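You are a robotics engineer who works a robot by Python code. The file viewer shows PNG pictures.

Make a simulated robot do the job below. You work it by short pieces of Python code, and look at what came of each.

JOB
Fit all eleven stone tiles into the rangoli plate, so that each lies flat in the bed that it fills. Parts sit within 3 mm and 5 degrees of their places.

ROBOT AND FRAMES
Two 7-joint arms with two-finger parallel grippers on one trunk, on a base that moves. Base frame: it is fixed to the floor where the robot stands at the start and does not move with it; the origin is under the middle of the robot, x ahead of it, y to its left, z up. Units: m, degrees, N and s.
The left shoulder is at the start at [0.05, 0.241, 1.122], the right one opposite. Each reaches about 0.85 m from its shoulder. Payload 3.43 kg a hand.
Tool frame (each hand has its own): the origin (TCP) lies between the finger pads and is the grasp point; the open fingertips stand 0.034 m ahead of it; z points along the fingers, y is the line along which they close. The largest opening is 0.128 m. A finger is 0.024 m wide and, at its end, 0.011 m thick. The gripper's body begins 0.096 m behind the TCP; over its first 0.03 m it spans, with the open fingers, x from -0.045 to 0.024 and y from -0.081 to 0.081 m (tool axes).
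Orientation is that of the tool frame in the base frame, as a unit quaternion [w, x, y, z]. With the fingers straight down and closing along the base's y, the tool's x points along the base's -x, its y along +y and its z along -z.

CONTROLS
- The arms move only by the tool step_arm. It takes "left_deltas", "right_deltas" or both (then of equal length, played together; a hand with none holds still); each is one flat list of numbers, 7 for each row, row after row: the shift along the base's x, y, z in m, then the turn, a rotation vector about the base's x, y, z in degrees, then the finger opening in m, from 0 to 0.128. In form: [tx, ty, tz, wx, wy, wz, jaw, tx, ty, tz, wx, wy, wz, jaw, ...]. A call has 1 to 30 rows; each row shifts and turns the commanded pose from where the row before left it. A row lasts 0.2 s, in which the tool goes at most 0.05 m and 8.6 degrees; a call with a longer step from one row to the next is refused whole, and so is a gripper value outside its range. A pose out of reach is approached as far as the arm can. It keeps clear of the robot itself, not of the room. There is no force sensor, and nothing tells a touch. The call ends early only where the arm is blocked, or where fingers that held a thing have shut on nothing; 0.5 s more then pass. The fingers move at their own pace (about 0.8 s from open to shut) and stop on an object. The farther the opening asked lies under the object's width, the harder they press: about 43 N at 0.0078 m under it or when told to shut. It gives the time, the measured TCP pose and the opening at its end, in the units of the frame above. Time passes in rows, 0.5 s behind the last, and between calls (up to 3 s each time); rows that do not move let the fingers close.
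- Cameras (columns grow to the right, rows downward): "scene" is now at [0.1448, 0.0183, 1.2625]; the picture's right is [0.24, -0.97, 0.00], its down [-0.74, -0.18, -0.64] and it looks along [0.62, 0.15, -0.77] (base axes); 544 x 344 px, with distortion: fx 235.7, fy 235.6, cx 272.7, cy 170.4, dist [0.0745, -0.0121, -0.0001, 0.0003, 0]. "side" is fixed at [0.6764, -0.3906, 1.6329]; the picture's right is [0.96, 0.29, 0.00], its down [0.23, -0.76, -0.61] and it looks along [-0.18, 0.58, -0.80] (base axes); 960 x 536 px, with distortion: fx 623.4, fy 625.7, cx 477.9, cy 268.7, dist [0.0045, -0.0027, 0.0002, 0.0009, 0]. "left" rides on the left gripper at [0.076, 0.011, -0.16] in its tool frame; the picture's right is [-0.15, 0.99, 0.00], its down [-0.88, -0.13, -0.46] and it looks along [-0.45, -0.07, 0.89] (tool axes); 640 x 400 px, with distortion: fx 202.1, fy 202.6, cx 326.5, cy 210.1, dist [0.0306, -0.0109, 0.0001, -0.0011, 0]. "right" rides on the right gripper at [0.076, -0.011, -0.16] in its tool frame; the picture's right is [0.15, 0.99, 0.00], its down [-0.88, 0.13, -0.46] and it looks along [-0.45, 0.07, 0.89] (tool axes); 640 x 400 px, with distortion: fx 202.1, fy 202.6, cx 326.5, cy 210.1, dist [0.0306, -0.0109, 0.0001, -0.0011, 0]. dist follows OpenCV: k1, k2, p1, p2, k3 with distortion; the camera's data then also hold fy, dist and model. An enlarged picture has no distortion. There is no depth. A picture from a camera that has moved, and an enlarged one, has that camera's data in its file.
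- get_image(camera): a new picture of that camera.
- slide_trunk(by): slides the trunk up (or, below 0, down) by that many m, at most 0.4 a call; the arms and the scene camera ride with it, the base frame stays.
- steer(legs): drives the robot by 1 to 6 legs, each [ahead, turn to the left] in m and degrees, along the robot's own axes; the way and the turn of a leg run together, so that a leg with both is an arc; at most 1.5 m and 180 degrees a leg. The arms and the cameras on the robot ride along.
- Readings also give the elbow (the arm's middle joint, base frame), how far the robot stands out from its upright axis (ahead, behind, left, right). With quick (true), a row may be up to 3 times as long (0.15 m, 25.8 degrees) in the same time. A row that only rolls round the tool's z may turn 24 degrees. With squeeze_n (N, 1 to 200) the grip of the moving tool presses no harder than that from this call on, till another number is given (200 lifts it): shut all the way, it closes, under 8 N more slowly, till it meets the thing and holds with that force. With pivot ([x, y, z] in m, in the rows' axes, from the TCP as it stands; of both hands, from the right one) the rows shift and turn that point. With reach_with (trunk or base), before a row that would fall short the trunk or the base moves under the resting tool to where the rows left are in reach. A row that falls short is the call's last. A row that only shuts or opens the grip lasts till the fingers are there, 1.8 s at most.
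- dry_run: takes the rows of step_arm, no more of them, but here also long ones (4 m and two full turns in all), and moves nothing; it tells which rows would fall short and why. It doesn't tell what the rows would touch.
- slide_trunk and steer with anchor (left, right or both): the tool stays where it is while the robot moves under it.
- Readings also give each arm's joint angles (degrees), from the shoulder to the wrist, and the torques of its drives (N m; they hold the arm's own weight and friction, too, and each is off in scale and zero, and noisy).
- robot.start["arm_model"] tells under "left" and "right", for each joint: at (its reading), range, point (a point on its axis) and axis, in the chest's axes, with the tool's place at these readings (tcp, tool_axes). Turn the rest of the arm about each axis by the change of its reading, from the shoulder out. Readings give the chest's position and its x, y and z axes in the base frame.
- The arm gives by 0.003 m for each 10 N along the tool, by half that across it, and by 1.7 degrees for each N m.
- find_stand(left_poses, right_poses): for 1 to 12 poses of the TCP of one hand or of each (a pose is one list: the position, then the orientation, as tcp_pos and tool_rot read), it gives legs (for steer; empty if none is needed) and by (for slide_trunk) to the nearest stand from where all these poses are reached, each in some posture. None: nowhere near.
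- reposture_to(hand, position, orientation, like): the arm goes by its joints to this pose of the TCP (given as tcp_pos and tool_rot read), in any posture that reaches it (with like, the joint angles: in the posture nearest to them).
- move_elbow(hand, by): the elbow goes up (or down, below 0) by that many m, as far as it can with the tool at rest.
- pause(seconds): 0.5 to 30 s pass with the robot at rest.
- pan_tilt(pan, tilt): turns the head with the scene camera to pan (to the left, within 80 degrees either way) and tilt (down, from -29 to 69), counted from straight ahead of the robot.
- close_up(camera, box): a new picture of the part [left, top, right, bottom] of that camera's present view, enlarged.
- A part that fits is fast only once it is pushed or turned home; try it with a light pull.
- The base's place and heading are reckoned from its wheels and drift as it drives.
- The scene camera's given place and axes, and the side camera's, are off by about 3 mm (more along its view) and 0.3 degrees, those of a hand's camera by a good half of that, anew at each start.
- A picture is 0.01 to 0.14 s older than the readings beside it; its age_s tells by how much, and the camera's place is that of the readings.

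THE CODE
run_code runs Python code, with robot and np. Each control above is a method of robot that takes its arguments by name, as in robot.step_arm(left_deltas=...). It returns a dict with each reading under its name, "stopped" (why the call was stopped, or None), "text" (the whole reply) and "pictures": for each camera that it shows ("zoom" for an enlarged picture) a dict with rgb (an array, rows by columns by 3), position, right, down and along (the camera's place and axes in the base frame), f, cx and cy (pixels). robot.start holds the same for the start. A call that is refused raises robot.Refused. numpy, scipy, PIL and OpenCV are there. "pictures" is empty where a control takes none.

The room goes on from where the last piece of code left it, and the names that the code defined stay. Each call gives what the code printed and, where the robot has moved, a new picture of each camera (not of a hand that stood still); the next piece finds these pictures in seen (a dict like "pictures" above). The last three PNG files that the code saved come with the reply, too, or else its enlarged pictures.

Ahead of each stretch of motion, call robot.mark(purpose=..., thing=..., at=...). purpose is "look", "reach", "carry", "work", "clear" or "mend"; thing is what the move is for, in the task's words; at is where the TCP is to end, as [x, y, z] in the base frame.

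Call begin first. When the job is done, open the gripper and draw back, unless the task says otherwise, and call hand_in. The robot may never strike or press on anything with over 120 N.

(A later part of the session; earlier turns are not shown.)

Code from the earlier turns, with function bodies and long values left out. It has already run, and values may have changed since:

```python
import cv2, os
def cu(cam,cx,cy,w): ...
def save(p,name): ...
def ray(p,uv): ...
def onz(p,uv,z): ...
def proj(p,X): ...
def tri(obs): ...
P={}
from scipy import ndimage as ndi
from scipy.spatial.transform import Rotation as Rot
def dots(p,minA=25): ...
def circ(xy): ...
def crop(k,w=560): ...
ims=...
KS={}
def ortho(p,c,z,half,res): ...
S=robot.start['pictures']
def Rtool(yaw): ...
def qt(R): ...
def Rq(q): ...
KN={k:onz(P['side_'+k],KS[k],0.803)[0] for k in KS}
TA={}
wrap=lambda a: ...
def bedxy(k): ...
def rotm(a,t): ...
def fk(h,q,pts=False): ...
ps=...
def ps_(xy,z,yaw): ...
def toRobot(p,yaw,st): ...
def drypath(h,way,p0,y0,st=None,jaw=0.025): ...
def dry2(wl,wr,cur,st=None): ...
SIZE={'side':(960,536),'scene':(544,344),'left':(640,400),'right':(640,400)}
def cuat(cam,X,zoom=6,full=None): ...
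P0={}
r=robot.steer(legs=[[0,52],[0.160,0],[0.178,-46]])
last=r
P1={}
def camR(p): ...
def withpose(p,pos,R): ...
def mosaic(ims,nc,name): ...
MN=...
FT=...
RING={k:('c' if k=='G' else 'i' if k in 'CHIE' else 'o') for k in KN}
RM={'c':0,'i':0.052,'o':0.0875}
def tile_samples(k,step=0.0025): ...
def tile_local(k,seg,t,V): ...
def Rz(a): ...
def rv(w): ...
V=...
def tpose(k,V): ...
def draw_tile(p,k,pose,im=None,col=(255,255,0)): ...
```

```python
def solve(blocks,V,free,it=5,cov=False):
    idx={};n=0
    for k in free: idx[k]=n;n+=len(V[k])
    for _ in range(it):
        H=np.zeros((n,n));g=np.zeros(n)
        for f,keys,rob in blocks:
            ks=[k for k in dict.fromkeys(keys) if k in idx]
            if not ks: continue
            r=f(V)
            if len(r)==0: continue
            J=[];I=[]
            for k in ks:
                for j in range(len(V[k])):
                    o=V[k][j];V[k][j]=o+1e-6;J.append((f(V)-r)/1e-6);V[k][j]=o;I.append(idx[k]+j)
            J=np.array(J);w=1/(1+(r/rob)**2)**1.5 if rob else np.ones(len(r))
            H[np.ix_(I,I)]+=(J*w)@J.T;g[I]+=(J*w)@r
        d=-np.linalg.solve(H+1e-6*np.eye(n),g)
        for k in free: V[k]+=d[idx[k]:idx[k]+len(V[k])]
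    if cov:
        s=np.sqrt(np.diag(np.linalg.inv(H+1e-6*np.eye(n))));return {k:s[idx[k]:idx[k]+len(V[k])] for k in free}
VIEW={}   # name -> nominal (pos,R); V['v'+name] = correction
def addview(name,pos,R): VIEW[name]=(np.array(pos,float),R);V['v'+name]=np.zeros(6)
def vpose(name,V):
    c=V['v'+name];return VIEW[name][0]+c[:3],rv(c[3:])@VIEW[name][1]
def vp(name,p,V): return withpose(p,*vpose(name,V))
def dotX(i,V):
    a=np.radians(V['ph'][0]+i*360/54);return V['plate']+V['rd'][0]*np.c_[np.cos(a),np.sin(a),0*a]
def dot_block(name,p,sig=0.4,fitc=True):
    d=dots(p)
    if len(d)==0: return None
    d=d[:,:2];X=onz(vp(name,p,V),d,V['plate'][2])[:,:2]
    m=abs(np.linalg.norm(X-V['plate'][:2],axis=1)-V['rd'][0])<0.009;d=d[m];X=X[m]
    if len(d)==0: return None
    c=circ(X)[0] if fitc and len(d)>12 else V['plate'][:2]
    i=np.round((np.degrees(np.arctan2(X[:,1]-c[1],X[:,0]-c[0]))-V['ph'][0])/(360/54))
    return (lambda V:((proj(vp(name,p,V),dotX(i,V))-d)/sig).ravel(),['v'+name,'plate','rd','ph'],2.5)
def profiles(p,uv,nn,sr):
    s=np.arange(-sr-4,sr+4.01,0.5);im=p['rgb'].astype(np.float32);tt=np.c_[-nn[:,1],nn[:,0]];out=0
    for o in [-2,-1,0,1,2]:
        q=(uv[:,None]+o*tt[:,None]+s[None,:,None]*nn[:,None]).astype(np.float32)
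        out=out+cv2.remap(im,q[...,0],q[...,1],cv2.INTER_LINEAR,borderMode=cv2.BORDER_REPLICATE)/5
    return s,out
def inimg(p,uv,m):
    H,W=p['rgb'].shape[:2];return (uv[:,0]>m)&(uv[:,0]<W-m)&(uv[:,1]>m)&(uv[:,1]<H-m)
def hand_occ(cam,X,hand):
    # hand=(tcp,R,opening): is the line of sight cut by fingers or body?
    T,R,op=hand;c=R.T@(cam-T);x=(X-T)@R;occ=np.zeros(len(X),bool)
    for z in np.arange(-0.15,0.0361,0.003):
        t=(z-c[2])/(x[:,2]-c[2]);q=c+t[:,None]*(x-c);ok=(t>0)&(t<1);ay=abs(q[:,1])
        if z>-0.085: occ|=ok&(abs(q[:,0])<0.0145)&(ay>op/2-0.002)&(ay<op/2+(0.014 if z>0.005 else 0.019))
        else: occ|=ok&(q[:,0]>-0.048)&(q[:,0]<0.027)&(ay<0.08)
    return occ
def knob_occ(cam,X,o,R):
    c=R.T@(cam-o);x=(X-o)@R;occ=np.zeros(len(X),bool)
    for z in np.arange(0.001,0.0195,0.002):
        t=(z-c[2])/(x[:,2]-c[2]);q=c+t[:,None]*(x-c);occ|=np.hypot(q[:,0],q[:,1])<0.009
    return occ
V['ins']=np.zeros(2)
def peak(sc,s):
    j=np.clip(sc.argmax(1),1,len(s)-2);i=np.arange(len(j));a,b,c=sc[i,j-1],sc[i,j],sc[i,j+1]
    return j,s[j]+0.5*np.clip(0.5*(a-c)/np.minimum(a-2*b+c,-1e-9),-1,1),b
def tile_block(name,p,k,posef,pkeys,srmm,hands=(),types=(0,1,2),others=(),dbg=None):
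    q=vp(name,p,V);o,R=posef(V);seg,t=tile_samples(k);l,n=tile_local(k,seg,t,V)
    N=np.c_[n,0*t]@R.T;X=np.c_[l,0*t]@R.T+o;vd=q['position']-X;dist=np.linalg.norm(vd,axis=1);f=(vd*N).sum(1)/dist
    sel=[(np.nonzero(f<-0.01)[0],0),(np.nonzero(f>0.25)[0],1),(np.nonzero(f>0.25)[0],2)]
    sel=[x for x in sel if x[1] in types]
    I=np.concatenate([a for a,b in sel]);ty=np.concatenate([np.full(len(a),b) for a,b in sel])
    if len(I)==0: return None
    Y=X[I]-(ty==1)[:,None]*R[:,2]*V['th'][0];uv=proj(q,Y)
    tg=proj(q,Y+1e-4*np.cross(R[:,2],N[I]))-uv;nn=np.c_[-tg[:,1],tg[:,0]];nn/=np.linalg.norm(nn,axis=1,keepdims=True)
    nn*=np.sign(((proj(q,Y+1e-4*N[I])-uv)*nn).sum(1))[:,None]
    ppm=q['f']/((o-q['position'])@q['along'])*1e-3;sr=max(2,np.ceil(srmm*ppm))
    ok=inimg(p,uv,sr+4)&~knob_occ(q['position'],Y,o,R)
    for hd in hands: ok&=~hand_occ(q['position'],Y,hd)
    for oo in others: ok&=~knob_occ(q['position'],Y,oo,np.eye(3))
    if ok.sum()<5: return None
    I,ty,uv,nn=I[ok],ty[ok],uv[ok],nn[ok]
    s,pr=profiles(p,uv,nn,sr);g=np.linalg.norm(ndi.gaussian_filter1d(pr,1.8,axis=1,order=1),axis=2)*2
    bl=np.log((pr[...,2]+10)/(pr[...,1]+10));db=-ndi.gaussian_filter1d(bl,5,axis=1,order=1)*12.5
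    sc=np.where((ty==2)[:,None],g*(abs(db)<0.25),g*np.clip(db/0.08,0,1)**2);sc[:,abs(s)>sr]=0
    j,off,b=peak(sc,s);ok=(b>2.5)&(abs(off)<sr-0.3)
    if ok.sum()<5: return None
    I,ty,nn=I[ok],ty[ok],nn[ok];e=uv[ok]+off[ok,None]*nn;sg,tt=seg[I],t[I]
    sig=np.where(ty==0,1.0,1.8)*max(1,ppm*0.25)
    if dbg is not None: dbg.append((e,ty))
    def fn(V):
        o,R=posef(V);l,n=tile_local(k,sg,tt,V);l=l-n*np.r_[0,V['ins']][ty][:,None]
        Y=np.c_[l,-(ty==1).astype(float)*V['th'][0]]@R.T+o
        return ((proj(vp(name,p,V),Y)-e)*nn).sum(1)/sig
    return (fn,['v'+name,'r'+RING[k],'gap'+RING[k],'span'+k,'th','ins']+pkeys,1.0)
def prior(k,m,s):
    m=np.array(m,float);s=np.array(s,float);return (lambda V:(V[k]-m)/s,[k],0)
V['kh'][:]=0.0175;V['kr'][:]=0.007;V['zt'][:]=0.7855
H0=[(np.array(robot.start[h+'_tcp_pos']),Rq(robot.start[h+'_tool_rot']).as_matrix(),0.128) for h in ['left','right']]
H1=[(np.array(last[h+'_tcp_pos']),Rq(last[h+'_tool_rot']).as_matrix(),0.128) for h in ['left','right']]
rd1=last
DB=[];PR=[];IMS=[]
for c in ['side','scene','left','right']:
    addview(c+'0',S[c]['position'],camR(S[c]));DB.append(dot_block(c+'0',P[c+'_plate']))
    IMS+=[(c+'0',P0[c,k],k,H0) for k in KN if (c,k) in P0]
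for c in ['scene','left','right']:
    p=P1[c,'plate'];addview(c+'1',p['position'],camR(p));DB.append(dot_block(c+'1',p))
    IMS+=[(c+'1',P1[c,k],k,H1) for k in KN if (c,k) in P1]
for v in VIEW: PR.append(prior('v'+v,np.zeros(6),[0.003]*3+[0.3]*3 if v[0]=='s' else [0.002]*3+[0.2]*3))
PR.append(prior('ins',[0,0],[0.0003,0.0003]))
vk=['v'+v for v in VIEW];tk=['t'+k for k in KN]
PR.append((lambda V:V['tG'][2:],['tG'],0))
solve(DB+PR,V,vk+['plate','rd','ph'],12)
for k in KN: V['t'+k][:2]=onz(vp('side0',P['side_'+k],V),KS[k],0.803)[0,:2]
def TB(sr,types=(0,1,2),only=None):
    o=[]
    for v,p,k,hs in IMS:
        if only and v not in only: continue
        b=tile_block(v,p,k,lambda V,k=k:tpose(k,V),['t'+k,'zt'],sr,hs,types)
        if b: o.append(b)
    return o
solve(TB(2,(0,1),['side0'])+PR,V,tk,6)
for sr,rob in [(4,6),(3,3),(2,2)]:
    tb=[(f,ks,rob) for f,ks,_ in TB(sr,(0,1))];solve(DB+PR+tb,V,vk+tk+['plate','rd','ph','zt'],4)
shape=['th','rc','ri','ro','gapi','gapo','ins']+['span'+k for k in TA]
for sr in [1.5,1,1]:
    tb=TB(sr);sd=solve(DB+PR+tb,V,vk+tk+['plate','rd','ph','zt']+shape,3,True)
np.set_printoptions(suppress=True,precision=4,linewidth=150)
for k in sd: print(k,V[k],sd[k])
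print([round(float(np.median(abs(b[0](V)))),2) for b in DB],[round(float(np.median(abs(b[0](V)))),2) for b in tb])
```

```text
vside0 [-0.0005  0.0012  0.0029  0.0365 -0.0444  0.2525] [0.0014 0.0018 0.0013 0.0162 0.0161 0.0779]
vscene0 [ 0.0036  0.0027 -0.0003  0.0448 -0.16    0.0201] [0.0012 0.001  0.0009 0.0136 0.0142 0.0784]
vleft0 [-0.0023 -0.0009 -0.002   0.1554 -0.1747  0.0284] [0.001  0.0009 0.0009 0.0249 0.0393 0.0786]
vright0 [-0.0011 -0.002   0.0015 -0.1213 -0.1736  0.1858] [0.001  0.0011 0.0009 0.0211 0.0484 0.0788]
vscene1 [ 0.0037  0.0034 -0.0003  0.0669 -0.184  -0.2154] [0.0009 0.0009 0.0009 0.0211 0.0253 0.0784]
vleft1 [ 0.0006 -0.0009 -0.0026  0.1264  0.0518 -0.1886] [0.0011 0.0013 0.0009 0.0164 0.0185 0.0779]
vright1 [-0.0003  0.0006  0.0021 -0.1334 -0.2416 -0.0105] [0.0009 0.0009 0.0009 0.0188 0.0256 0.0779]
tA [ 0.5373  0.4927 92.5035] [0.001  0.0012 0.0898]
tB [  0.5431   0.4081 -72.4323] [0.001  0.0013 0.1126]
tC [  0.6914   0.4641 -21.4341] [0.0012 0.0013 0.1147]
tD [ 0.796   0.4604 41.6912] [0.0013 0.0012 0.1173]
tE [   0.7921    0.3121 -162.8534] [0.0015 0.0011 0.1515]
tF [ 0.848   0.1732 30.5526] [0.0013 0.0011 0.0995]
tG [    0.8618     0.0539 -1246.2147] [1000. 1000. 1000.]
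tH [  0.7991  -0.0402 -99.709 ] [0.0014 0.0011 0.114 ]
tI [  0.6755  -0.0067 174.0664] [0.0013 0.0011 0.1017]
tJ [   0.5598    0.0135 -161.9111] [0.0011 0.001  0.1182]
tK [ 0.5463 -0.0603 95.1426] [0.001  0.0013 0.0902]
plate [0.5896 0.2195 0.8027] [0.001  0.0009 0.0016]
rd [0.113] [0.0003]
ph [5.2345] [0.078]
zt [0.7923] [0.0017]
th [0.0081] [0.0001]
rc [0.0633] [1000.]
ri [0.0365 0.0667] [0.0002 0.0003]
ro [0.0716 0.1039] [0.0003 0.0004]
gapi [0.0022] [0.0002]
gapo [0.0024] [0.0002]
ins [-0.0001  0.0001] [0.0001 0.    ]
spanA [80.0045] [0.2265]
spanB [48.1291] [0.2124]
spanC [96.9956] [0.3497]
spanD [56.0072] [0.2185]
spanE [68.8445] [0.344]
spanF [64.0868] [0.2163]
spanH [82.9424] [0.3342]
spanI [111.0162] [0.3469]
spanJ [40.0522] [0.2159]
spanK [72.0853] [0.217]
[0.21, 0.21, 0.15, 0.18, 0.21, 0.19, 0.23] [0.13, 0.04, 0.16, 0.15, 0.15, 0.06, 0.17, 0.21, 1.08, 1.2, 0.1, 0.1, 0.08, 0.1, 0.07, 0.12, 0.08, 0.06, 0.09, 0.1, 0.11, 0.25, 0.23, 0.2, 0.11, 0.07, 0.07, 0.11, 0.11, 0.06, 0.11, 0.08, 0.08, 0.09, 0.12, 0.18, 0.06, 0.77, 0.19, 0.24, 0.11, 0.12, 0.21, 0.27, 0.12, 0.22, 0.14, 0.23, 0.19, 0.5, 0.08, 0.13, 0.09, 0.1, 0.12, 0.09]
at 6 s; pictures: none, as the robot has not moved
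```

```python
PR[-1]=(lambda V:V['tG'][2:]/1e-3,['tG'],0)
V['tG'][2]=0;V['rc'][:]=0.0318
V['tG'][:2]=onz(vp('side0',P['side_G'],V),KS['G'],0.8095)[0,:2]
for sr in [2,1,1]:
    tb=TB(sr);sd=solve(DB+PR+tb,V,vk+tk+['plate','rd','ph','zt']+shape,3,True)
for k in ['tG','rc','plate','zt','th','ri','ro','ph']: print(k,V[k],sd[k])
for k,pk,uv in [('A','scene_AB',(163,134)),('B','scene_AB',(338,157)),('J','scene_JK',(721-544,98)),('K','scene_JK',(898-544,154)),('E','scene_EF',(127,493-340)),('F','scene_EF',(394,471-340)),('C','scene_CD',(767-544,528-340)),('D','scene_CD',(862-544,422-340))]:
    X,e=tri([(vp('side0',P['side_'+k],V),KS[k]),(vp('scene0',P[pk],V),uv)]);o,R=tpose(k,V);print(k,(R.T@(X-o)*1e3).round(1),round(e[0]*1e3,2))
mosaic([draw_tile(vp(c+'1',P1[c,k],V),k,tpose(k,V)) for c,k in [('left','K'),('left','G'),('right','A'),('right','F'),('scene','I'),('scene','D')]],2,'a.png')
pr=cuat('right',V['plate'],2.8);save(ortho(vp('right1',pr,V),V['plate'],V['plate'][2]-0.0004,0.125,0.0002),'b.png')
save(ortho(vp('side0',P['side_plate'],V),V['plate'],V['plate'][2]-0.0004,0.125,0.0002),'c.png')
```

```text
tG [ 0.8619  0.0539 -0.    ] [0.0015 0.0011 0.001 ]
rc [0.032] [0.0001]
plate [0.5897 0.2195 0.8027] [0.001  0.0009 0.0016]
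zt [0.7923] [0.0017]
th [0.0081] [0.0001]
ri [0.0365 0.0668] [0.0002 0.0003]
ro [0.0716 0.1039] [0.0003 0.0004]
ph [5.2324] [0.078]
A [-1.  -0.2 18. ] 0.17
B [ 1.6 -0.5 18. ] 0.49
J [-0.1 -0.1 16.8] 0.4
K [ 0.1 -0.1 17.3] 0.1
E [-0.5  0.3 17.3] 0.15
F [-0.2 -0.5 17.6] 0.33
C [-0.  -1.1 17.9] 0.16
D [-0.6 -0.2 17.6] 0.14
at 6 s; pictures: a.png, b.png, c.png
```

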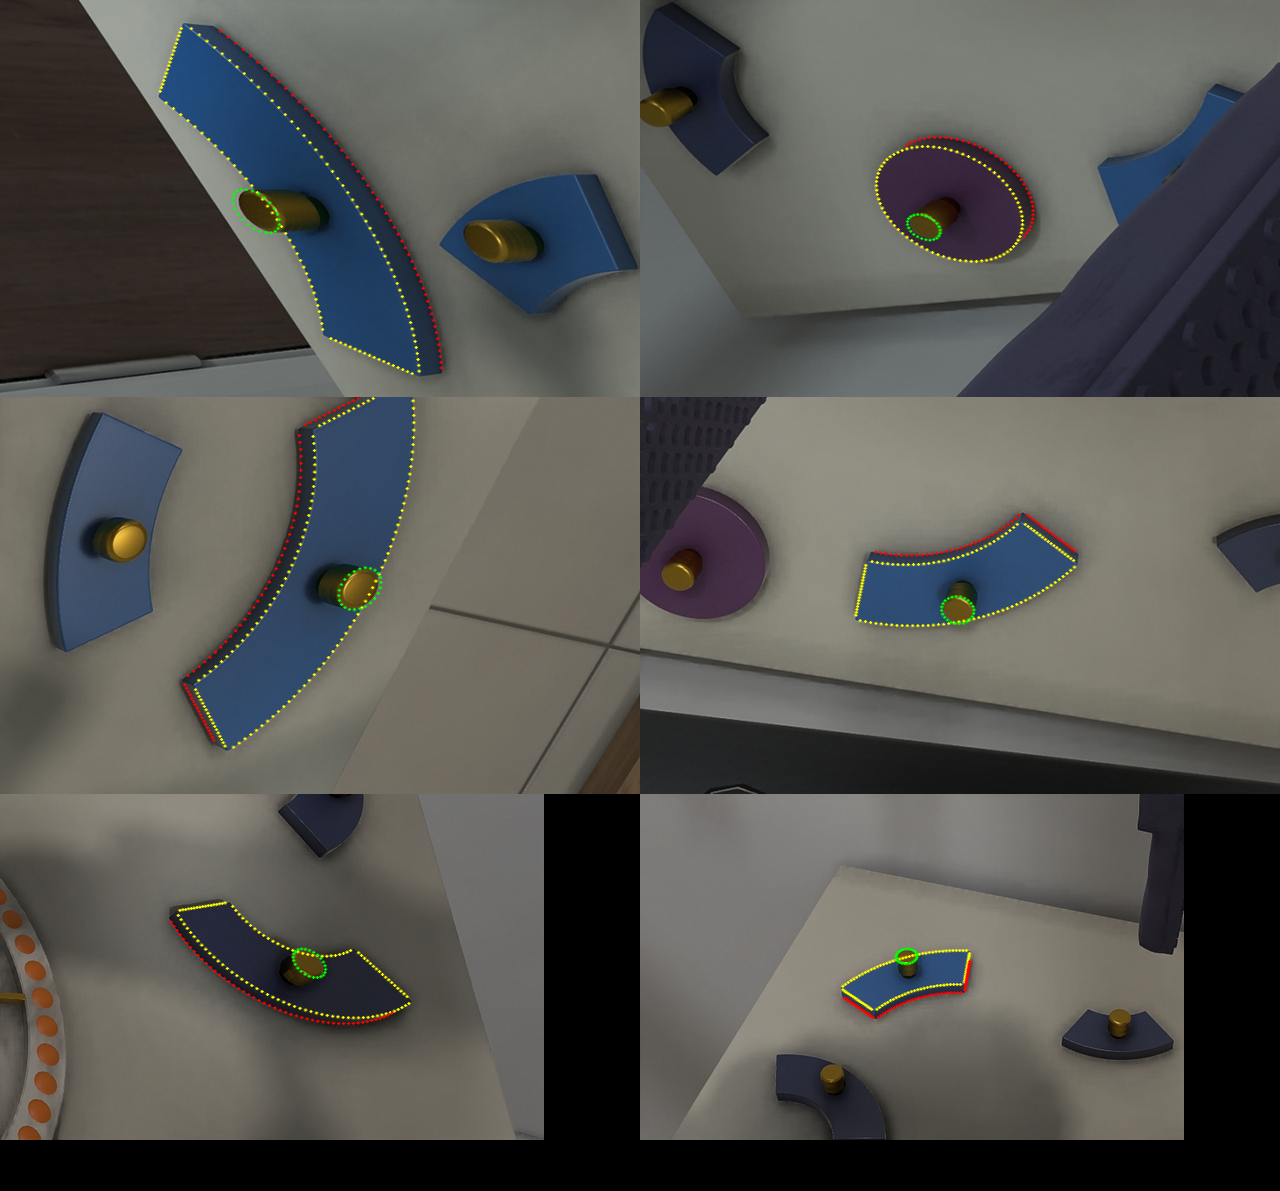

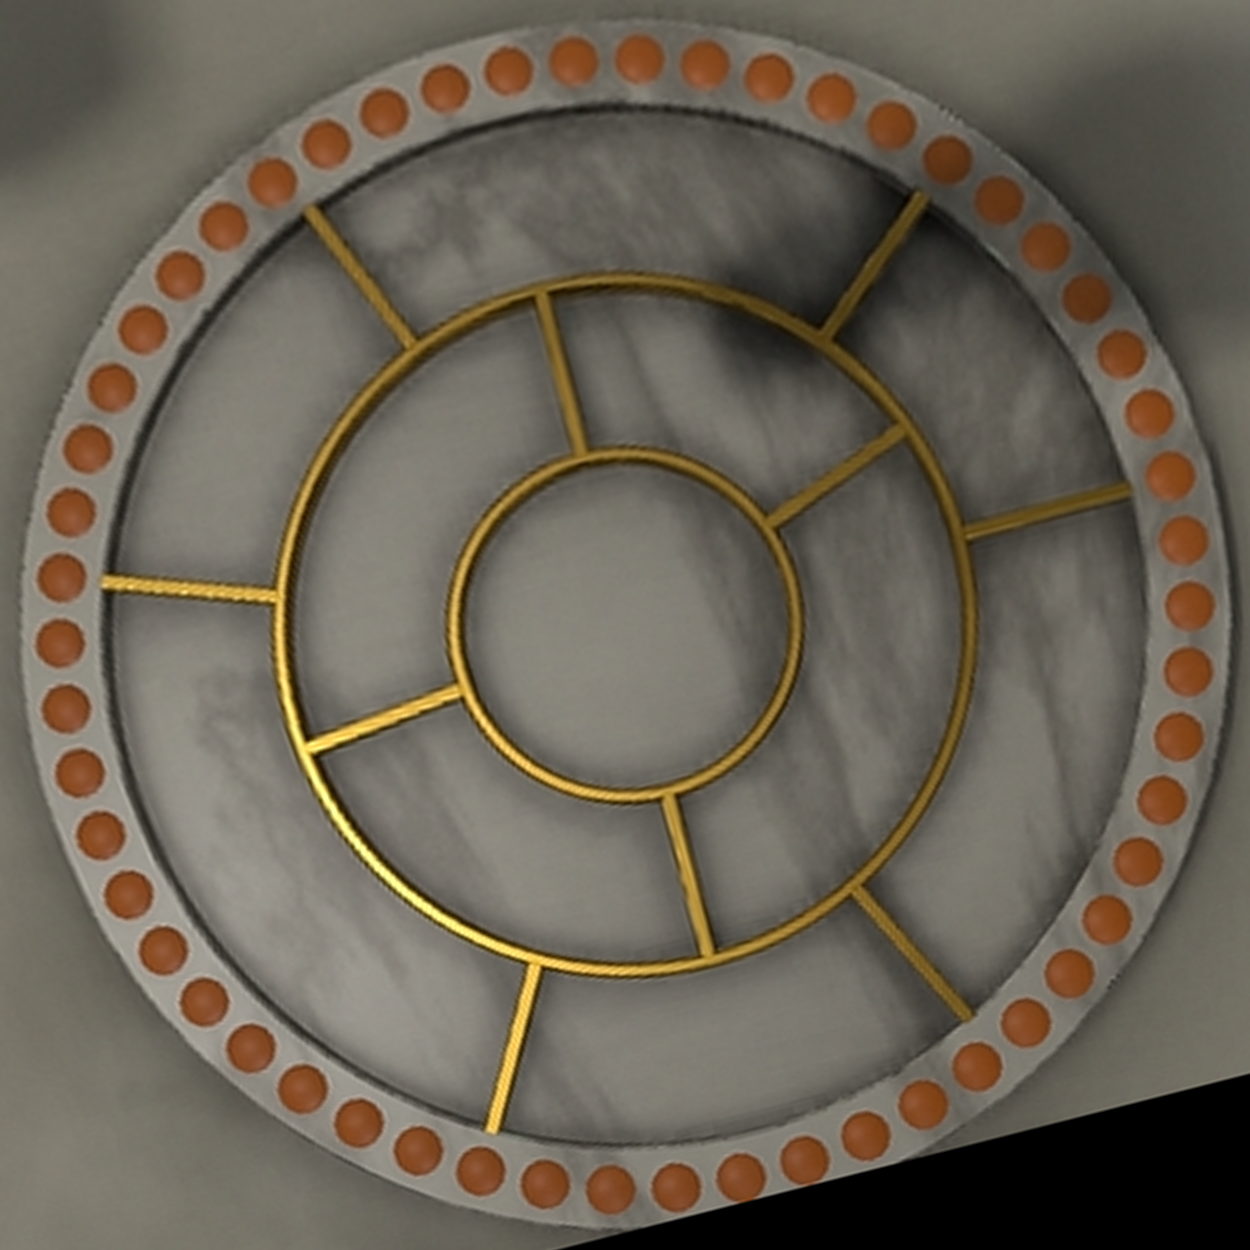

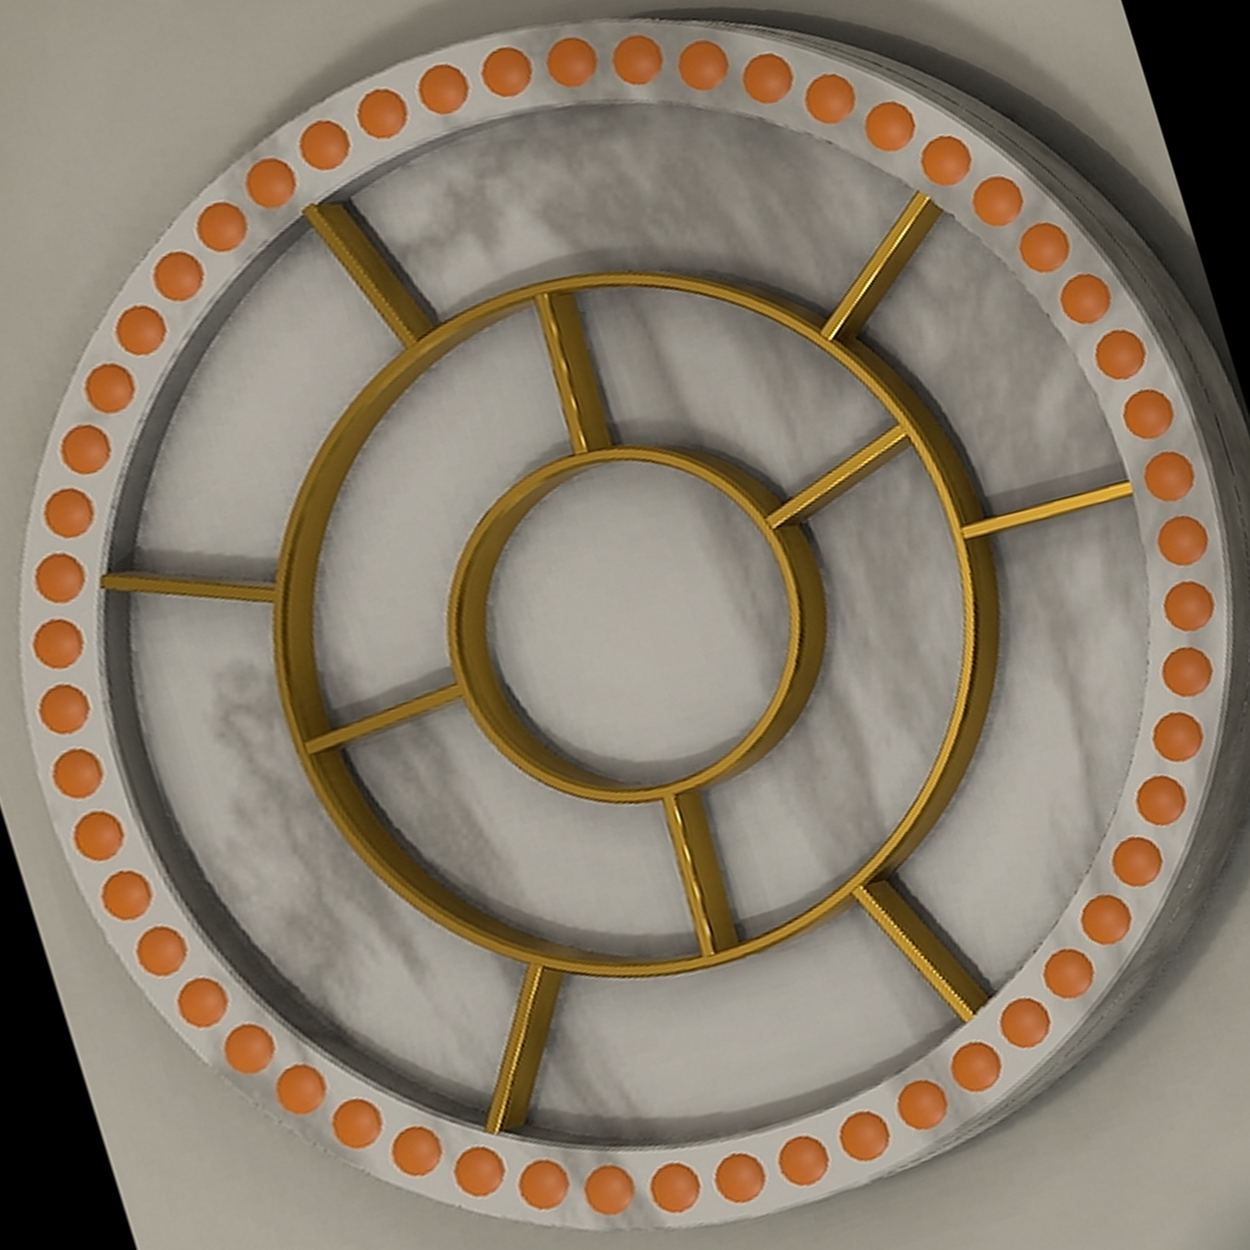

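```python
RM.update(i=0.05175,o=0.08775)
V['rc'][:]=0.032;V['ri'][:]=[0.0365,0.067];V['ro'][:]=[0.0715,0.104];V['gapi'][:]=0.00225;V['gapo'][:]=0.00225;V['th'][:]=0.008
for k,s in dict(A=80,B=48,C=96.92,D=56,E=69.23,F=64,H=83.08,I=110.77,J=40,K=72).items(): V['span'+k][:]=s
for _ in range(2): tb=TB(1);solve(DB+PR+tb,V,vk+tk+['plate','rd','ph','zt','ins'],3)
print(V['plate'],V['zt'],V['rd'],V['ph'],V['ins'])
BO={k:a-5.232 for k,a in dict(B=61.23,A=125.23,D=193.23,F=253.23,J=305.23,K=1.23,C=62.85,H=152.85,I=249.77,E=339.77,G=5.232).items()}
def bed(k):
    a=BO[k]+V['ph'][0];return V['plate']+Rz(a)[:,0]*RM[RING[k]],a
def yawof(R): return np.degrees(np.arctan2(-R[0,1],R[1,1]))
CMD={h:[np.array(last[h+'_tcp_pos']),6.0,0.128] for h in ['left','right']}
def ramp(n,r=2.0):
    t=np.arange(n)+0.5;w=np.minimum(1,np.minimum(t,n-t)/r);return w/w.sum()
def plan(h,p1,y1,ztop=None,vmax=0.045,start=None):
    p0,y0=(CMD[h][:2] if start is None else start);p1=np.array(p1,float);d=p1-p0;dy=y1-y0
    for n in range(2,60):
        w=ramp(n)
        if ztop is None: rows=np.outer(w,[*d,dy])
        else:
            rows=np.zeros((n+4,4));rows[2:n+2]=np.outer(w,[d[0],d[1],0,dy])
            rows[:4,2]+=np.array([0.18,0.37,0.32,0.13])*(ztop-p0[2]);rows[-4:,2]+=np.array([0.1,0.3,0.4,0.2])*(p1[2]-ztop)
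        if np.linalg.norm(rows[:,:3],axis=1).max()<=vmax and abs(rows[:,3]).max()<=8.5: return rows
def flat(rows,jaw):
    jaw=np.broadcast_to(jaw,len(rows));return [float(x) for r,j in zip(rows,jaw) for x in (r[0],r[1],r[2],0,0,r[3],j)]
LOG=[]
def report(h,r):
    R=Rq(r[h+'_tool_rot']).as_matrix()
    print(h,'t',r['time'],'stopped',r['stopped'],'tcp',r[h+'_tcp_pos'],'err mm',((np.array(r[h+'_tcp_pos'])-CMD[h][0])*1e3).round(1),'yaw err %.2f'%wrap(yawof(R)-CMD[h][1]),'tilt',np.degrees(R[:2,2]).round(2),'open',r[h+'_opening'],'\n   q',r[h+'_joint angles'],'tau',r[h+'_joint torques'],'chest z',r['chest position'][2])
def run(h,rows,jaw=None,check=True,**kw):
    global last
    rows=np.array(rows,float);jaw=CMD[h][2] if jaw is None else jaw
    if check:
        t=robot.dry_run(**{h+'_deltas':flat(rows,jaw)})['text']
        if 'every row is in reach' not in t: raise RuntimeError(t)
    r=robot.step_arm(**{h+'_deltas':flat(rows,jaw)},**kw);last=r
    CMD[h]=[CMD[h][0]+rows[:,:3].sum(0),CMD[h][1]+rows[:,3].sum(),float(np.atleast_1d(jaw)[-1])]
    LOG.append((h,CMD[h][0].copy(),CMD[h][1],{a:b for a,b in r.items() if a!='pictures'}))
    report(h,r)
    if r['stopped']: raise RuntimeError(r['text'])
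    return r
def fl(x): return [round(float(a),4) for a in x]
p=np.r_[V['tG'][:2],0.858]
rows=plan('right',p+[0,0,0.02],6.0);rows=np.vstack([rows,np.zeros((1,4))]);rows[-3:,2]-=[0.004,0.009,0.007]
robot.mark(purpose='reach',thing='round stone tile',at=fl([p[0],p[1],0.829]))
r=run('right',rows,0.026);print(r['text'])
```

```text
[0.5897 0.2195 0.8023] [0.7918] [0.1131] [5.2343] [-0.      0.0003]
right t 8.8 stopped None tcp [0.8621, 0.0548, 0.8589] err mm [0.  0.9 0.9] yaw err 0.07 tilt [0. 0.] open 0.0258 
   q [88.7, 28.3, -92.9, 62.2, -89.4, 86.3, -146.3] tau [16.68, 1.18, 3.69, -0.21, -0.03, -0.08, 0.06] chest z 1.1223
time: 8.8
left_tcp_pos: [0.6362, 0.4992, 1.1078]
left_tool_rot: [-0.001, -0.052, 0.999, 0.0]
left_opening: 0.1277
left_joint angles: [112.5, 48.7, -77.9, 99.3, 111.2, -115.3, 57.2]
left_joint torques: [11.44, -1.97, 3.26, -1.55, -0.05, 0.17, 0.02]
left_elbow: [0.4532, 0.6942, 1.2077]
right_tcp_pos: [0.8621, 0.0548, 0.8589]
right_tool_rot: [0.0, -0.053, 0.999, 0.0]
right_opening: 0.0258
right_joint angles: [88.7, 28.3, -92.9, 62.2, -89.4, 86.3, -146.3]
right_joint torques: [16.68, 1.18, 3.69, -0.21, -0.03, -0.08, 0.06]
right_elbow: [0.6198, -0.1214, 1.1149]
right joints allow a turn about the tool's z of: [310.0, -20.0]
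trunk travel left (down, up): [-0.293, 0.108]
robot x, y, heading: [0.2508, 0.2131, 6.0]
stands out: [0.639, 0.28, 0.528, 0.434]
chest position: [0.2499, 0.212, 1.1223]
chest axes: [[0.9946, 0.1033, 0.0], [-0.1033, 0.9946, 0.0], [0.0, 0.0, 1.0]]
head pan, tilt: [13.7, 50.0]
at 9 s; pictures: scene, right, side
```

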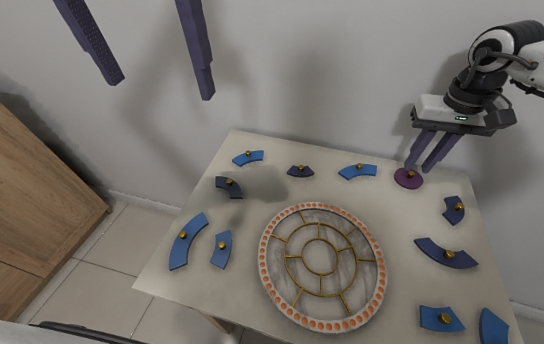

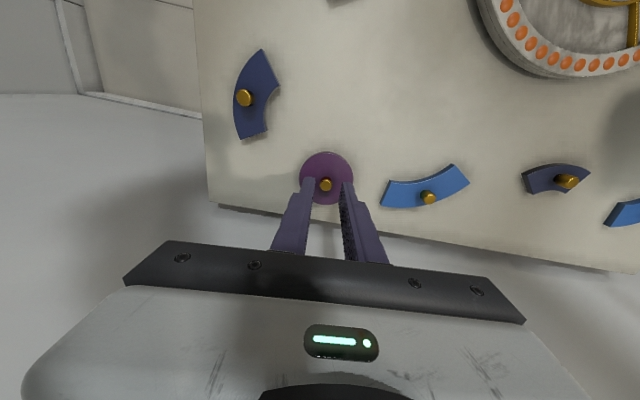

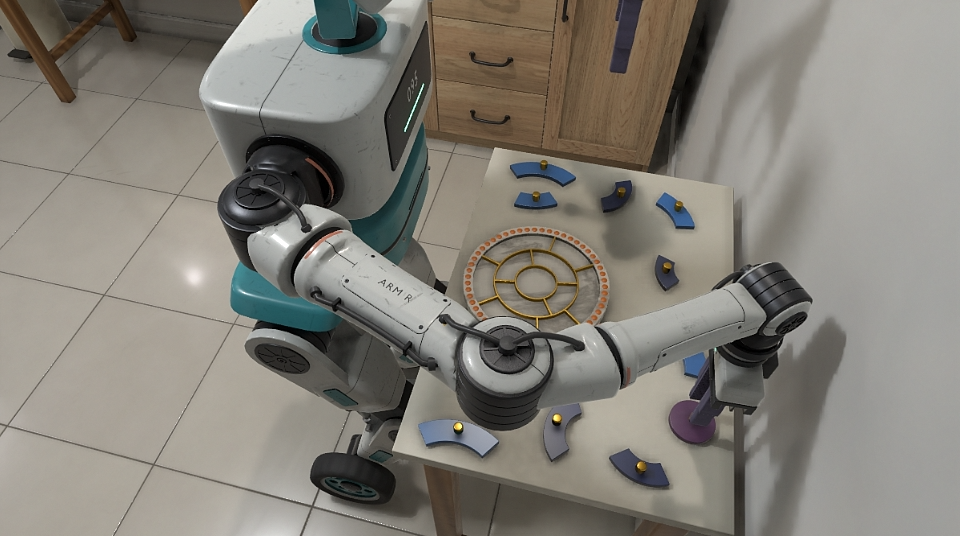

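```python
def hand(h,rd=None):
    rd=rd or last;return (np.array(rd[h+'_tcp_pos']),Rq(rd[h+'_tool_rot']).as_matrix(),rd[h+'_opening'])
FULL={c:robot.get_image(camera=c)['pictures'][c] for c in ['scene','side','left']}
T,R,op=hand('right');addview('right2',T+R@MN['right'][0],R@MN['right'][1]);V['vright2'][:]=[-0.001,0,0.002,-0.13,-0.2,0];rd2=last
H2=[hand('left'),hand('right')]
for k in 'GHFE': IMS.append(('right2',cuat('right',tpose(k,V)[0],3.5,seen['right']),k,H2))
pp=cu('right',555,53,170);DB.append(dot_block('right2',pp,1.0))
PR.append(prior('vright2',np.zeros(6),[0.002]*3+[0.2]*3))
for sr in [3,2,1,0.7]:
    solve([(f,k,sr*2) for f,k,_ in TB(sr,only=['right2'])]+DB+PR,V,['vright2'],4)
print(V['vright2'])
tip=T+R[:,2]*0.034
Z={c:cuat(c,tip-[0,0,0.01],6) for c in ['scene','side','left','right']}
def up(im,f=2): return cv2.resize(im,None,fx=f,fy=f,interpolation=cv2.INTER_CUBIC)
def sub(p,X,w,f):
    u,v=proj(p,X)[0];H,W=p['rgb'].shape[:2];x=int(np.clip(u-w/2,0,W-w));y=int(np.clip(v-w/2,0,H-w));q=dict(p)
    q['rgb']=up(p['rgb'][y:y+w,x:x+w],f);q['f']=p['f']*f;q['cx']=(p['cx']-x+0.5)*f-0.5;q['cy']=(p['cy']-y+0.5)*f-0.5;return q
def draw_tips(p,hd,im=None):
    im=p['rgb'].copy() if im is None else im;T,R,op=hd
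    for sx in [-1,1]:
        for sy in [-1,1]:
            u,v=proj(p,T+R@[sx*0.012,sy*(op/2+0.0005),0.034])[0];cv2.circle(im,(int(u*16),int(v*16)),24,(0,255,255),-1,cv2.LINE_AA,4)
    return im
def gam(im,g=0.7): return (255*(im/255.)**g).astype(np.uint8)
ims=[];ZS={}
for c,v in [('scene','scene1'),('side','side0'),('left','left1'),('right','right2')]:
    ZS[v]=sub(Z[c],tip-[0,0,0.005],160 if c!='right' else 320,4 if c!='right' else 2);q=vp(v,ZS[v],V);ims.append(gam(draw_tips(q,hand('right'),draw_tile(q,'G',tpose('G',V)))))
mosaic(ims,2,'a.png')
```

```text
Traceback (most recent call last):
  File "code18", line 8, in <module>
    pp=cu('right',555,53,170);DB.append(dot_block('right2',pp,1.0))
  File "code2", line 7, in cu
    return robot.close_up(camera=cam,box=[float(x) for x in b])['pictures']['zoom']
           ~~~~~~~~~~~~~~^^^^^^^^^^^^^^^^^^^^^^^^^^^^^^^^^^^^^^
Refused: -0.125 is not a number from 0 to 400
at 9 s; pictures: 170_zoom.png, 171_zoom.png, 172_zoom.png
```

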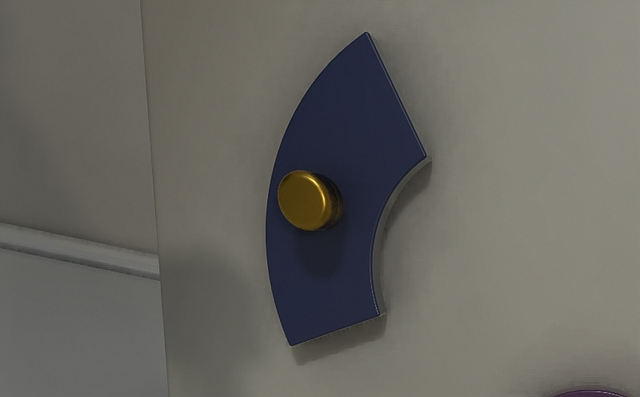

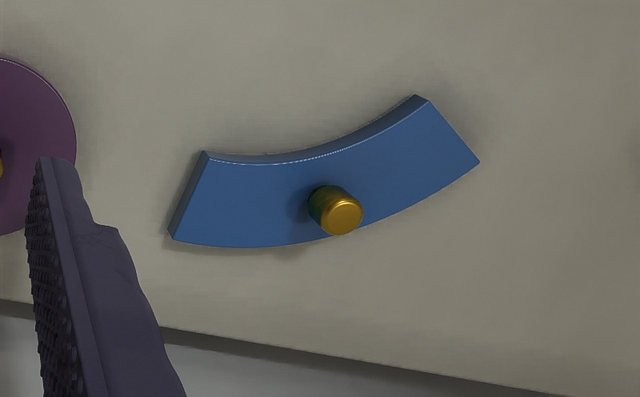

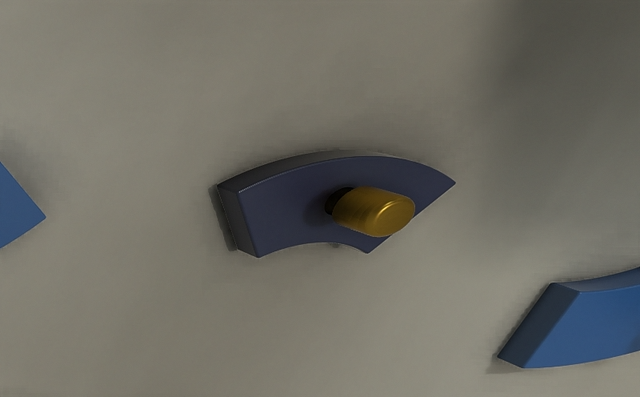

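```python
def cu(cam,cx,cy,w):
    W,H=SIZE[cam];h=w*H/W;cx=np.clip(cx,w/2,W-w/2);cy=np.clip(cy,h/2,H-h/2)
    b=[max(0,cx-w/2),max(0,cy-h/2),min(W,cx+w/2),min(H,cy+h/2)]
    return robot.close_up(camera=cam,box=[float(x) for x in b])['pictures']['zoom']
pp=cu('right',555,53,170);DB.append(dot_block('right2',pp,1.0))
PR.append(prior('vright2',np.zeros(6),[0.002]*3+[0.2]*3))
for sr in [3,2,1,0.7]:
    solve([(f,k,sr*2) for f,k,_ in TB(sr,only=['right2'])]+DB+PR,V,['vright2'],4)
print(V['vright2'],[round(float(np.median(abs(b[0](V)))),2) for b in TB(0.7,only=['right2'])+DB[-1:]])
tip=T+R[:,2]*0.034
Z={c:cuat(c,tip-[0,0,0.01],6) for c in ['scene','side','left','right']}
def up(im,f=2): return cv2.resize(im,None,fx=f,fy=f,interpolation=cv2.INTER_CUBIC)
def sub(p,X,w,f):
    u,v=proj(p,X)[0];H,W=p['rgb'].shape[:2];x=int(np.clip(u-w/2,0,W-w));y=int(np.clip(v-w/2,0,H-w));q=dict(p)
    q['rgb']=up(p['rgb'][y:y+w,x:x+w],f);q['f']=p['f']*f;q['cx']=(p['cx']-x+0.5)*f-0.5;q['cy']=(p['cy']-y+0.5)*f-0.5;return q
def draw_tips(p,hd,im=None):
    im=p['rgb'].copy() if im is None else im;T,R,op=hd
    for sx in [-1,1]:
        for sy in [-1,1]:
            u,v=proj(p,T+R@[sx*0.012,sy*(op/2+0.0005),0.034])[0];cv2.circle(im,(int(u*16),int(v*16)),24,(0,255,255),-1,cv2.LINE_AA,4)
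    return im
def gam(im,g=0.7): return (255*(im/255.)**g).astype(np.uint8)
ims=[];ZS={}
for c,v in [('scene','scene1'),('side','side0'),('left','left1'),('right','right2')]:
    ZS[v]=sub(Z[c],tip-[0,0,0.005],160 if c!='right' else 320,4 if c!='right' else 2);q=vp(v,ZS[v],V);ims.append(gam(draw_tips(q,hand('right'),draw_tile(q,'G',tpose('G',V)))))
mosaic(ims,2,'a.png')
```

```text
[-0.0021 -0.0004  0.0024 -0.1357 -0.1913  0.0484] [0.45, 0.09, 0.12, 0.26, 0.11]
at 9 s; pictures: a.png
```

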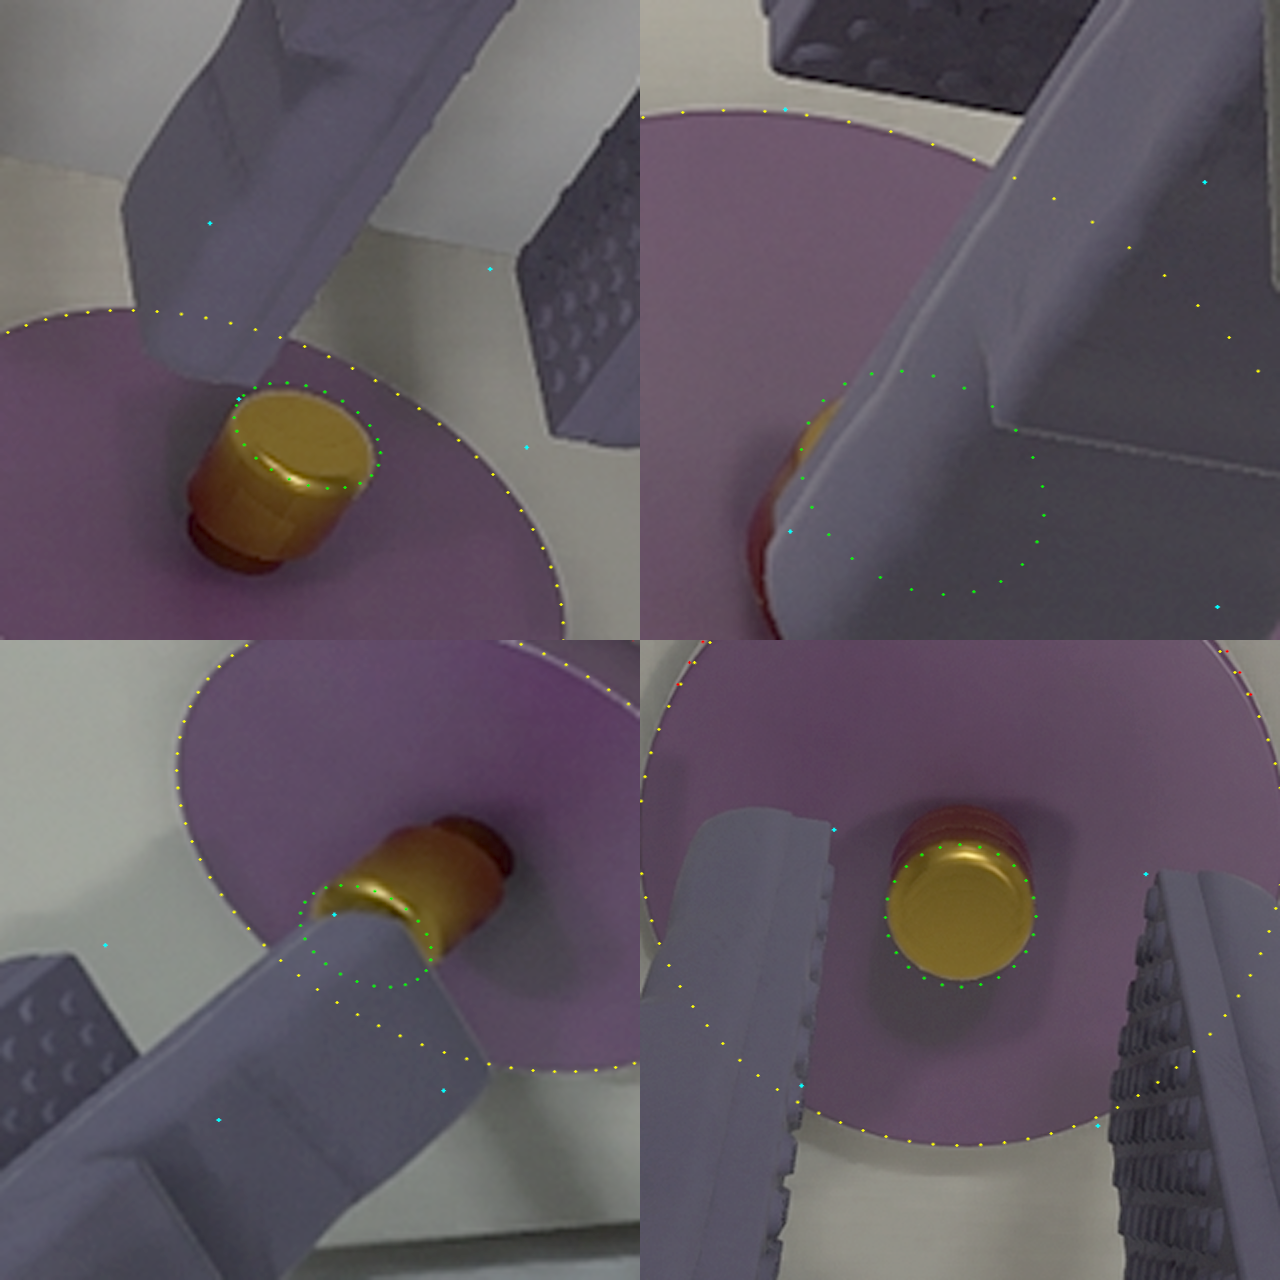

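```python
for obs in [[('scene1',(553,434)),('left1',(75,315)),('right2',(190,182))],[('scene1',(257,385)),('side0',(133,72)),('right2',(520,231))]]:
    X,e=tri([(vp(v,ZS[v],V),uv) for v,uv in obs]);print((R.T@(X-T)*1e3).round(2),(np.array(e)*1e3).round(2))
print(R.T@(tpose('G',V)[0]-T)*1e3)
```

```text
[ 13.38 -13.77  30.49] [0.34 0.37 0.36]
[13.78 13.71 29.92] [0.16 0.22 0.34]
[ 0.1127 -0.92   67.0703]
at 9 s; pictures: none, as the robot has not moved
```

```python
cp,cR=vpose('right2',V)
MT={'right':(R.T@(cp-T)-np.array([0.0018,0,-0.0036]),R.T@cR)}   # camera in the finger frame (tips at z=0.034)
def hand_from_view(h,v):
    cp,cR=vpose(v,V);Rt=cR@MT[h][1].T;return cp-Rt@MT[h][0],Rt,last[h+'_opening']
Tf,Rf,_=hand_from_view('right','right2');d=tpose('G',V)[0]+[0,0,0.0035]-(Tf+0.034*Rf[:,2]);print(d,MT['right'][0])
def down_rows(d,dy=0,wz=(0.2,0.4,0.3,0.1),wxy=(0.7,0.3,0,0)):
    return np.c_[np.outer(wxy,d[:2]),np.array(wz)*d[2],np.array(wxy)*dy]
rows=np.vstack([down_rows(d),np.zeros((1,4))])
r=run('right',rows,[0.026]*4+[0],squeeze_n=20)
save(cuat('right',tpose('G',V)[0],4),'a.png');save(cuat('scene',tpose('G',V)[0],6),'b.png')
```

```text
[ 0.0018 -0.0007 -0.0332] [ 0.0764 -0.0111 -0.1588]
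right t 11.1 stopped None tcp [0.8628, 0.0537, 0.8257] err mm [-1.1  0.6  0.9] yaw err -0.04 tilt [ 0.12 -0.11] open 0.0128 
   q [85.5, 27.5, -93.7, 60.4, -90.7, 83.1, -147.0] tau [17.72, 0.31, 3.71, 0.72, 0.07, 0.13, 0.05] chest z 1.1223
at 11 s; pictures: scene, right, side, a.png, b.png
```

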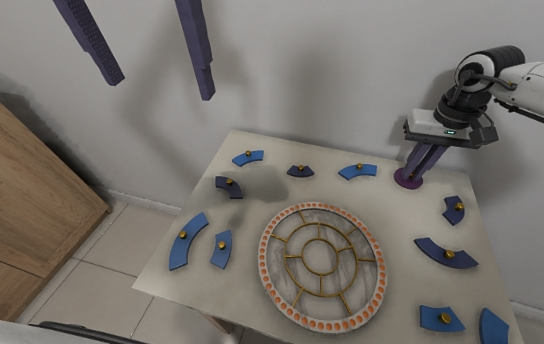

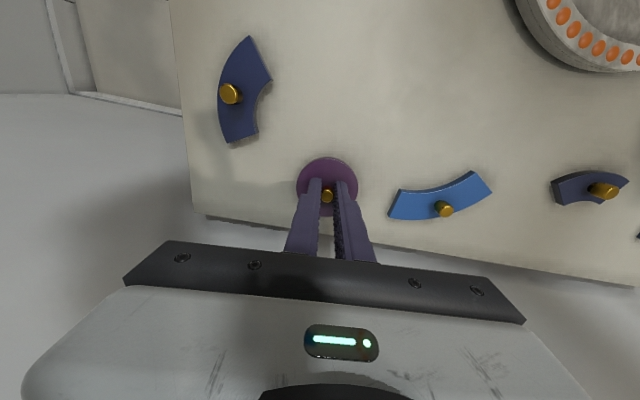

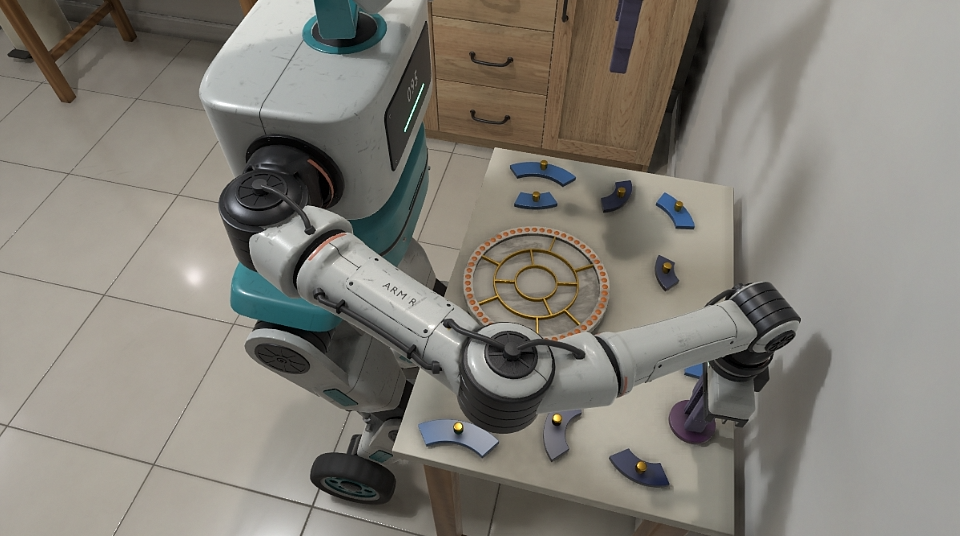

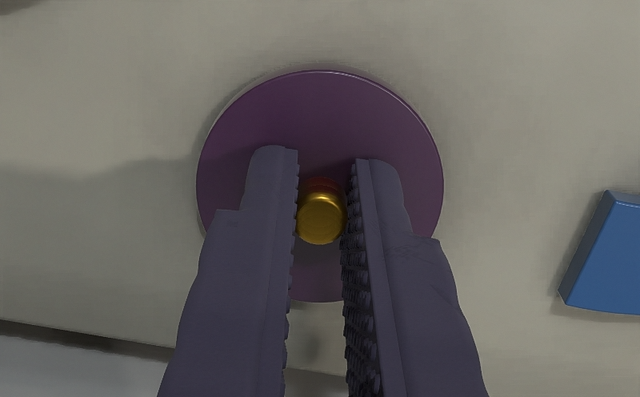

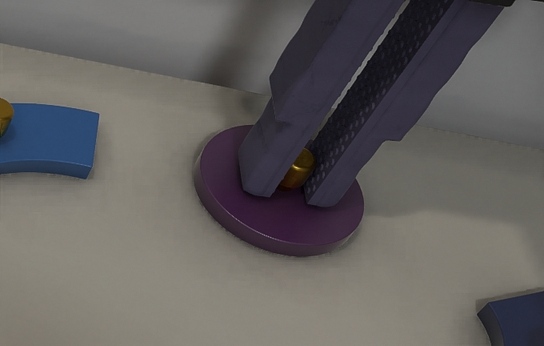

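```python
DONE=[]
def carry(h,k,dyaw=None,clear=0.005,bias=(0,0,0),ztop=0.885):
    o,_=tpose(k,V);b,a=bed(k)
    if dyaw is None: dyaw=0 if k=='G' else wrap(a-V['t'+k][2])
    else: dyaw=dyaw+wrap(a-V['t'+k][2]-dyaw)
    off=CMD[h][0]-o
    p=b+[0,0,0.008+clear]+off+np.array(bias)
    robot.mark(purpose='carry',thing=NAME[k],at=fl(p-[0,0,0.008+clear]))
    return run(h,plan(h,p,CMD[h][1]+dyaw,ztop),0)
NAME={k:{'c':'round stone tile','i':'inner ring stone tile','o':'outer ring stone tile'}[RING[k]] for k in RING}
r=carry('right','G')
NV=[2]
def newview(h):
    NV[0]+=1;v=h+str(NV[0]);T,R,op=hand(h);m=MT.get(h,MN[h]);addview(v,T+R@m[0]+[0,0,0.0035 if h in MT else 0],R@m[1]);return v
def plate_shots(cam,zoom,n=6):
    full=robot.get_image(camera=cam)['pictures'][cam]
    return [p for p in [cuat(cam,dotX(np.array([i*54/n]),V)[0],zoom,full) for i in range(n)] if p is not None]
ps=plate_shots('right',3.5)
ims=[]
for p in ps:
    im=p['rgb'].copy()
    for u,v,a in dots(p): cv2.circle(im,(int(u),int(v)),2,(0,255,0),-1)
    ims.append(im)
mosaic(ims,2,'a.png')
mosaic([cuat(c,bed('G')[0]+[0,0,0.01],4.5 if c!='left' else 6)['rgb'] for c in ['right','scene','left']],2,'b.png')
```

```text
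right t 13.3 stopped stopped in row 10 (right hand): the held thing left the tool; the commanded pose is now the measured one tcp [0.6596, 0.1788, 0.8854] err mm [ 68.2 -40.   37.1] yaw err -0.04 tilt [0. 0.] open 0.0014 
   q [90.8, 28.0, -90.8, 108.5, -89.5, 89.3, -99.6] tau [13.49, 0.46, 4.8, -0.54, 0.11, 0.02, 0.01] chest z 1.1223
Traceback (most recent call last):
  File "code22", line 12, in <module>
    r=carry('right','G')
  File "code22", line 10, in carry
    return run(h,plan(h,p,CMD[h][1]+dyaw,ztop),0)
  File "code17", line 39, in run
    if r['stopped']: raise RuntimeError(r['text'])
                     ^^^^^^^^^^^^^^^^^^^^^^^^^^^^^
RuntimeError: time: 13.3
left_tcp_pos: [0.636, 0.4994, 1.1077]
left_tool_rot: [-0.001, -0.052, 0.999, 0.0]
left_opening: 0.1277
left_joint angles: [112.5, 48.6, -77.9, 99.3, 111.2, -115.3, 57.2]
left_joint torques: [11.67, -1.6, 3.45, -1.34, -0.05, 0.26, 0.02]
left_elbow: [0.4532, 0.6942, 1.2077]
right_tcp_pos: [0.6596, 0.1788, 0.8854]
right_tool_rot: [0.0, -0.052, 0.999, 0.0]
right_opening: 0.0014
right_joint angles: [90.8, 28.0, -90.8, 108.5, -89.5, 89.3, -99.6]
right_joint torques: [13.49, 0.46, 4.8, -0.54, 0.11, 0.02, 0.01]
right_elbow: [0.6193, -0.1196, 1.1239]
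right joints allow a turn about the tool's z of: [270.0, -70.0]
trunk travel left (down, up): [-0.293, 0.109]
robot x, y, heading: [0.2507, 0.2131, 6.0]
stands out: [0.459, 0.28, 0.528, 0.424]
chest position: [0.2497, 0.2122, 1.1223]
chest axes: [[0.9946, 0.1034, 0.0001], [-0.1034, 0.9946, -0.0002], [-0.0002, 0.0002, 1.0]]
head pan, tilt: [13.7, 50.0]
stopped in row 10 (right hand): the held thing left the tool; the commanded pose is now the measured one
at 13 s; pictures: scene, right, side
```

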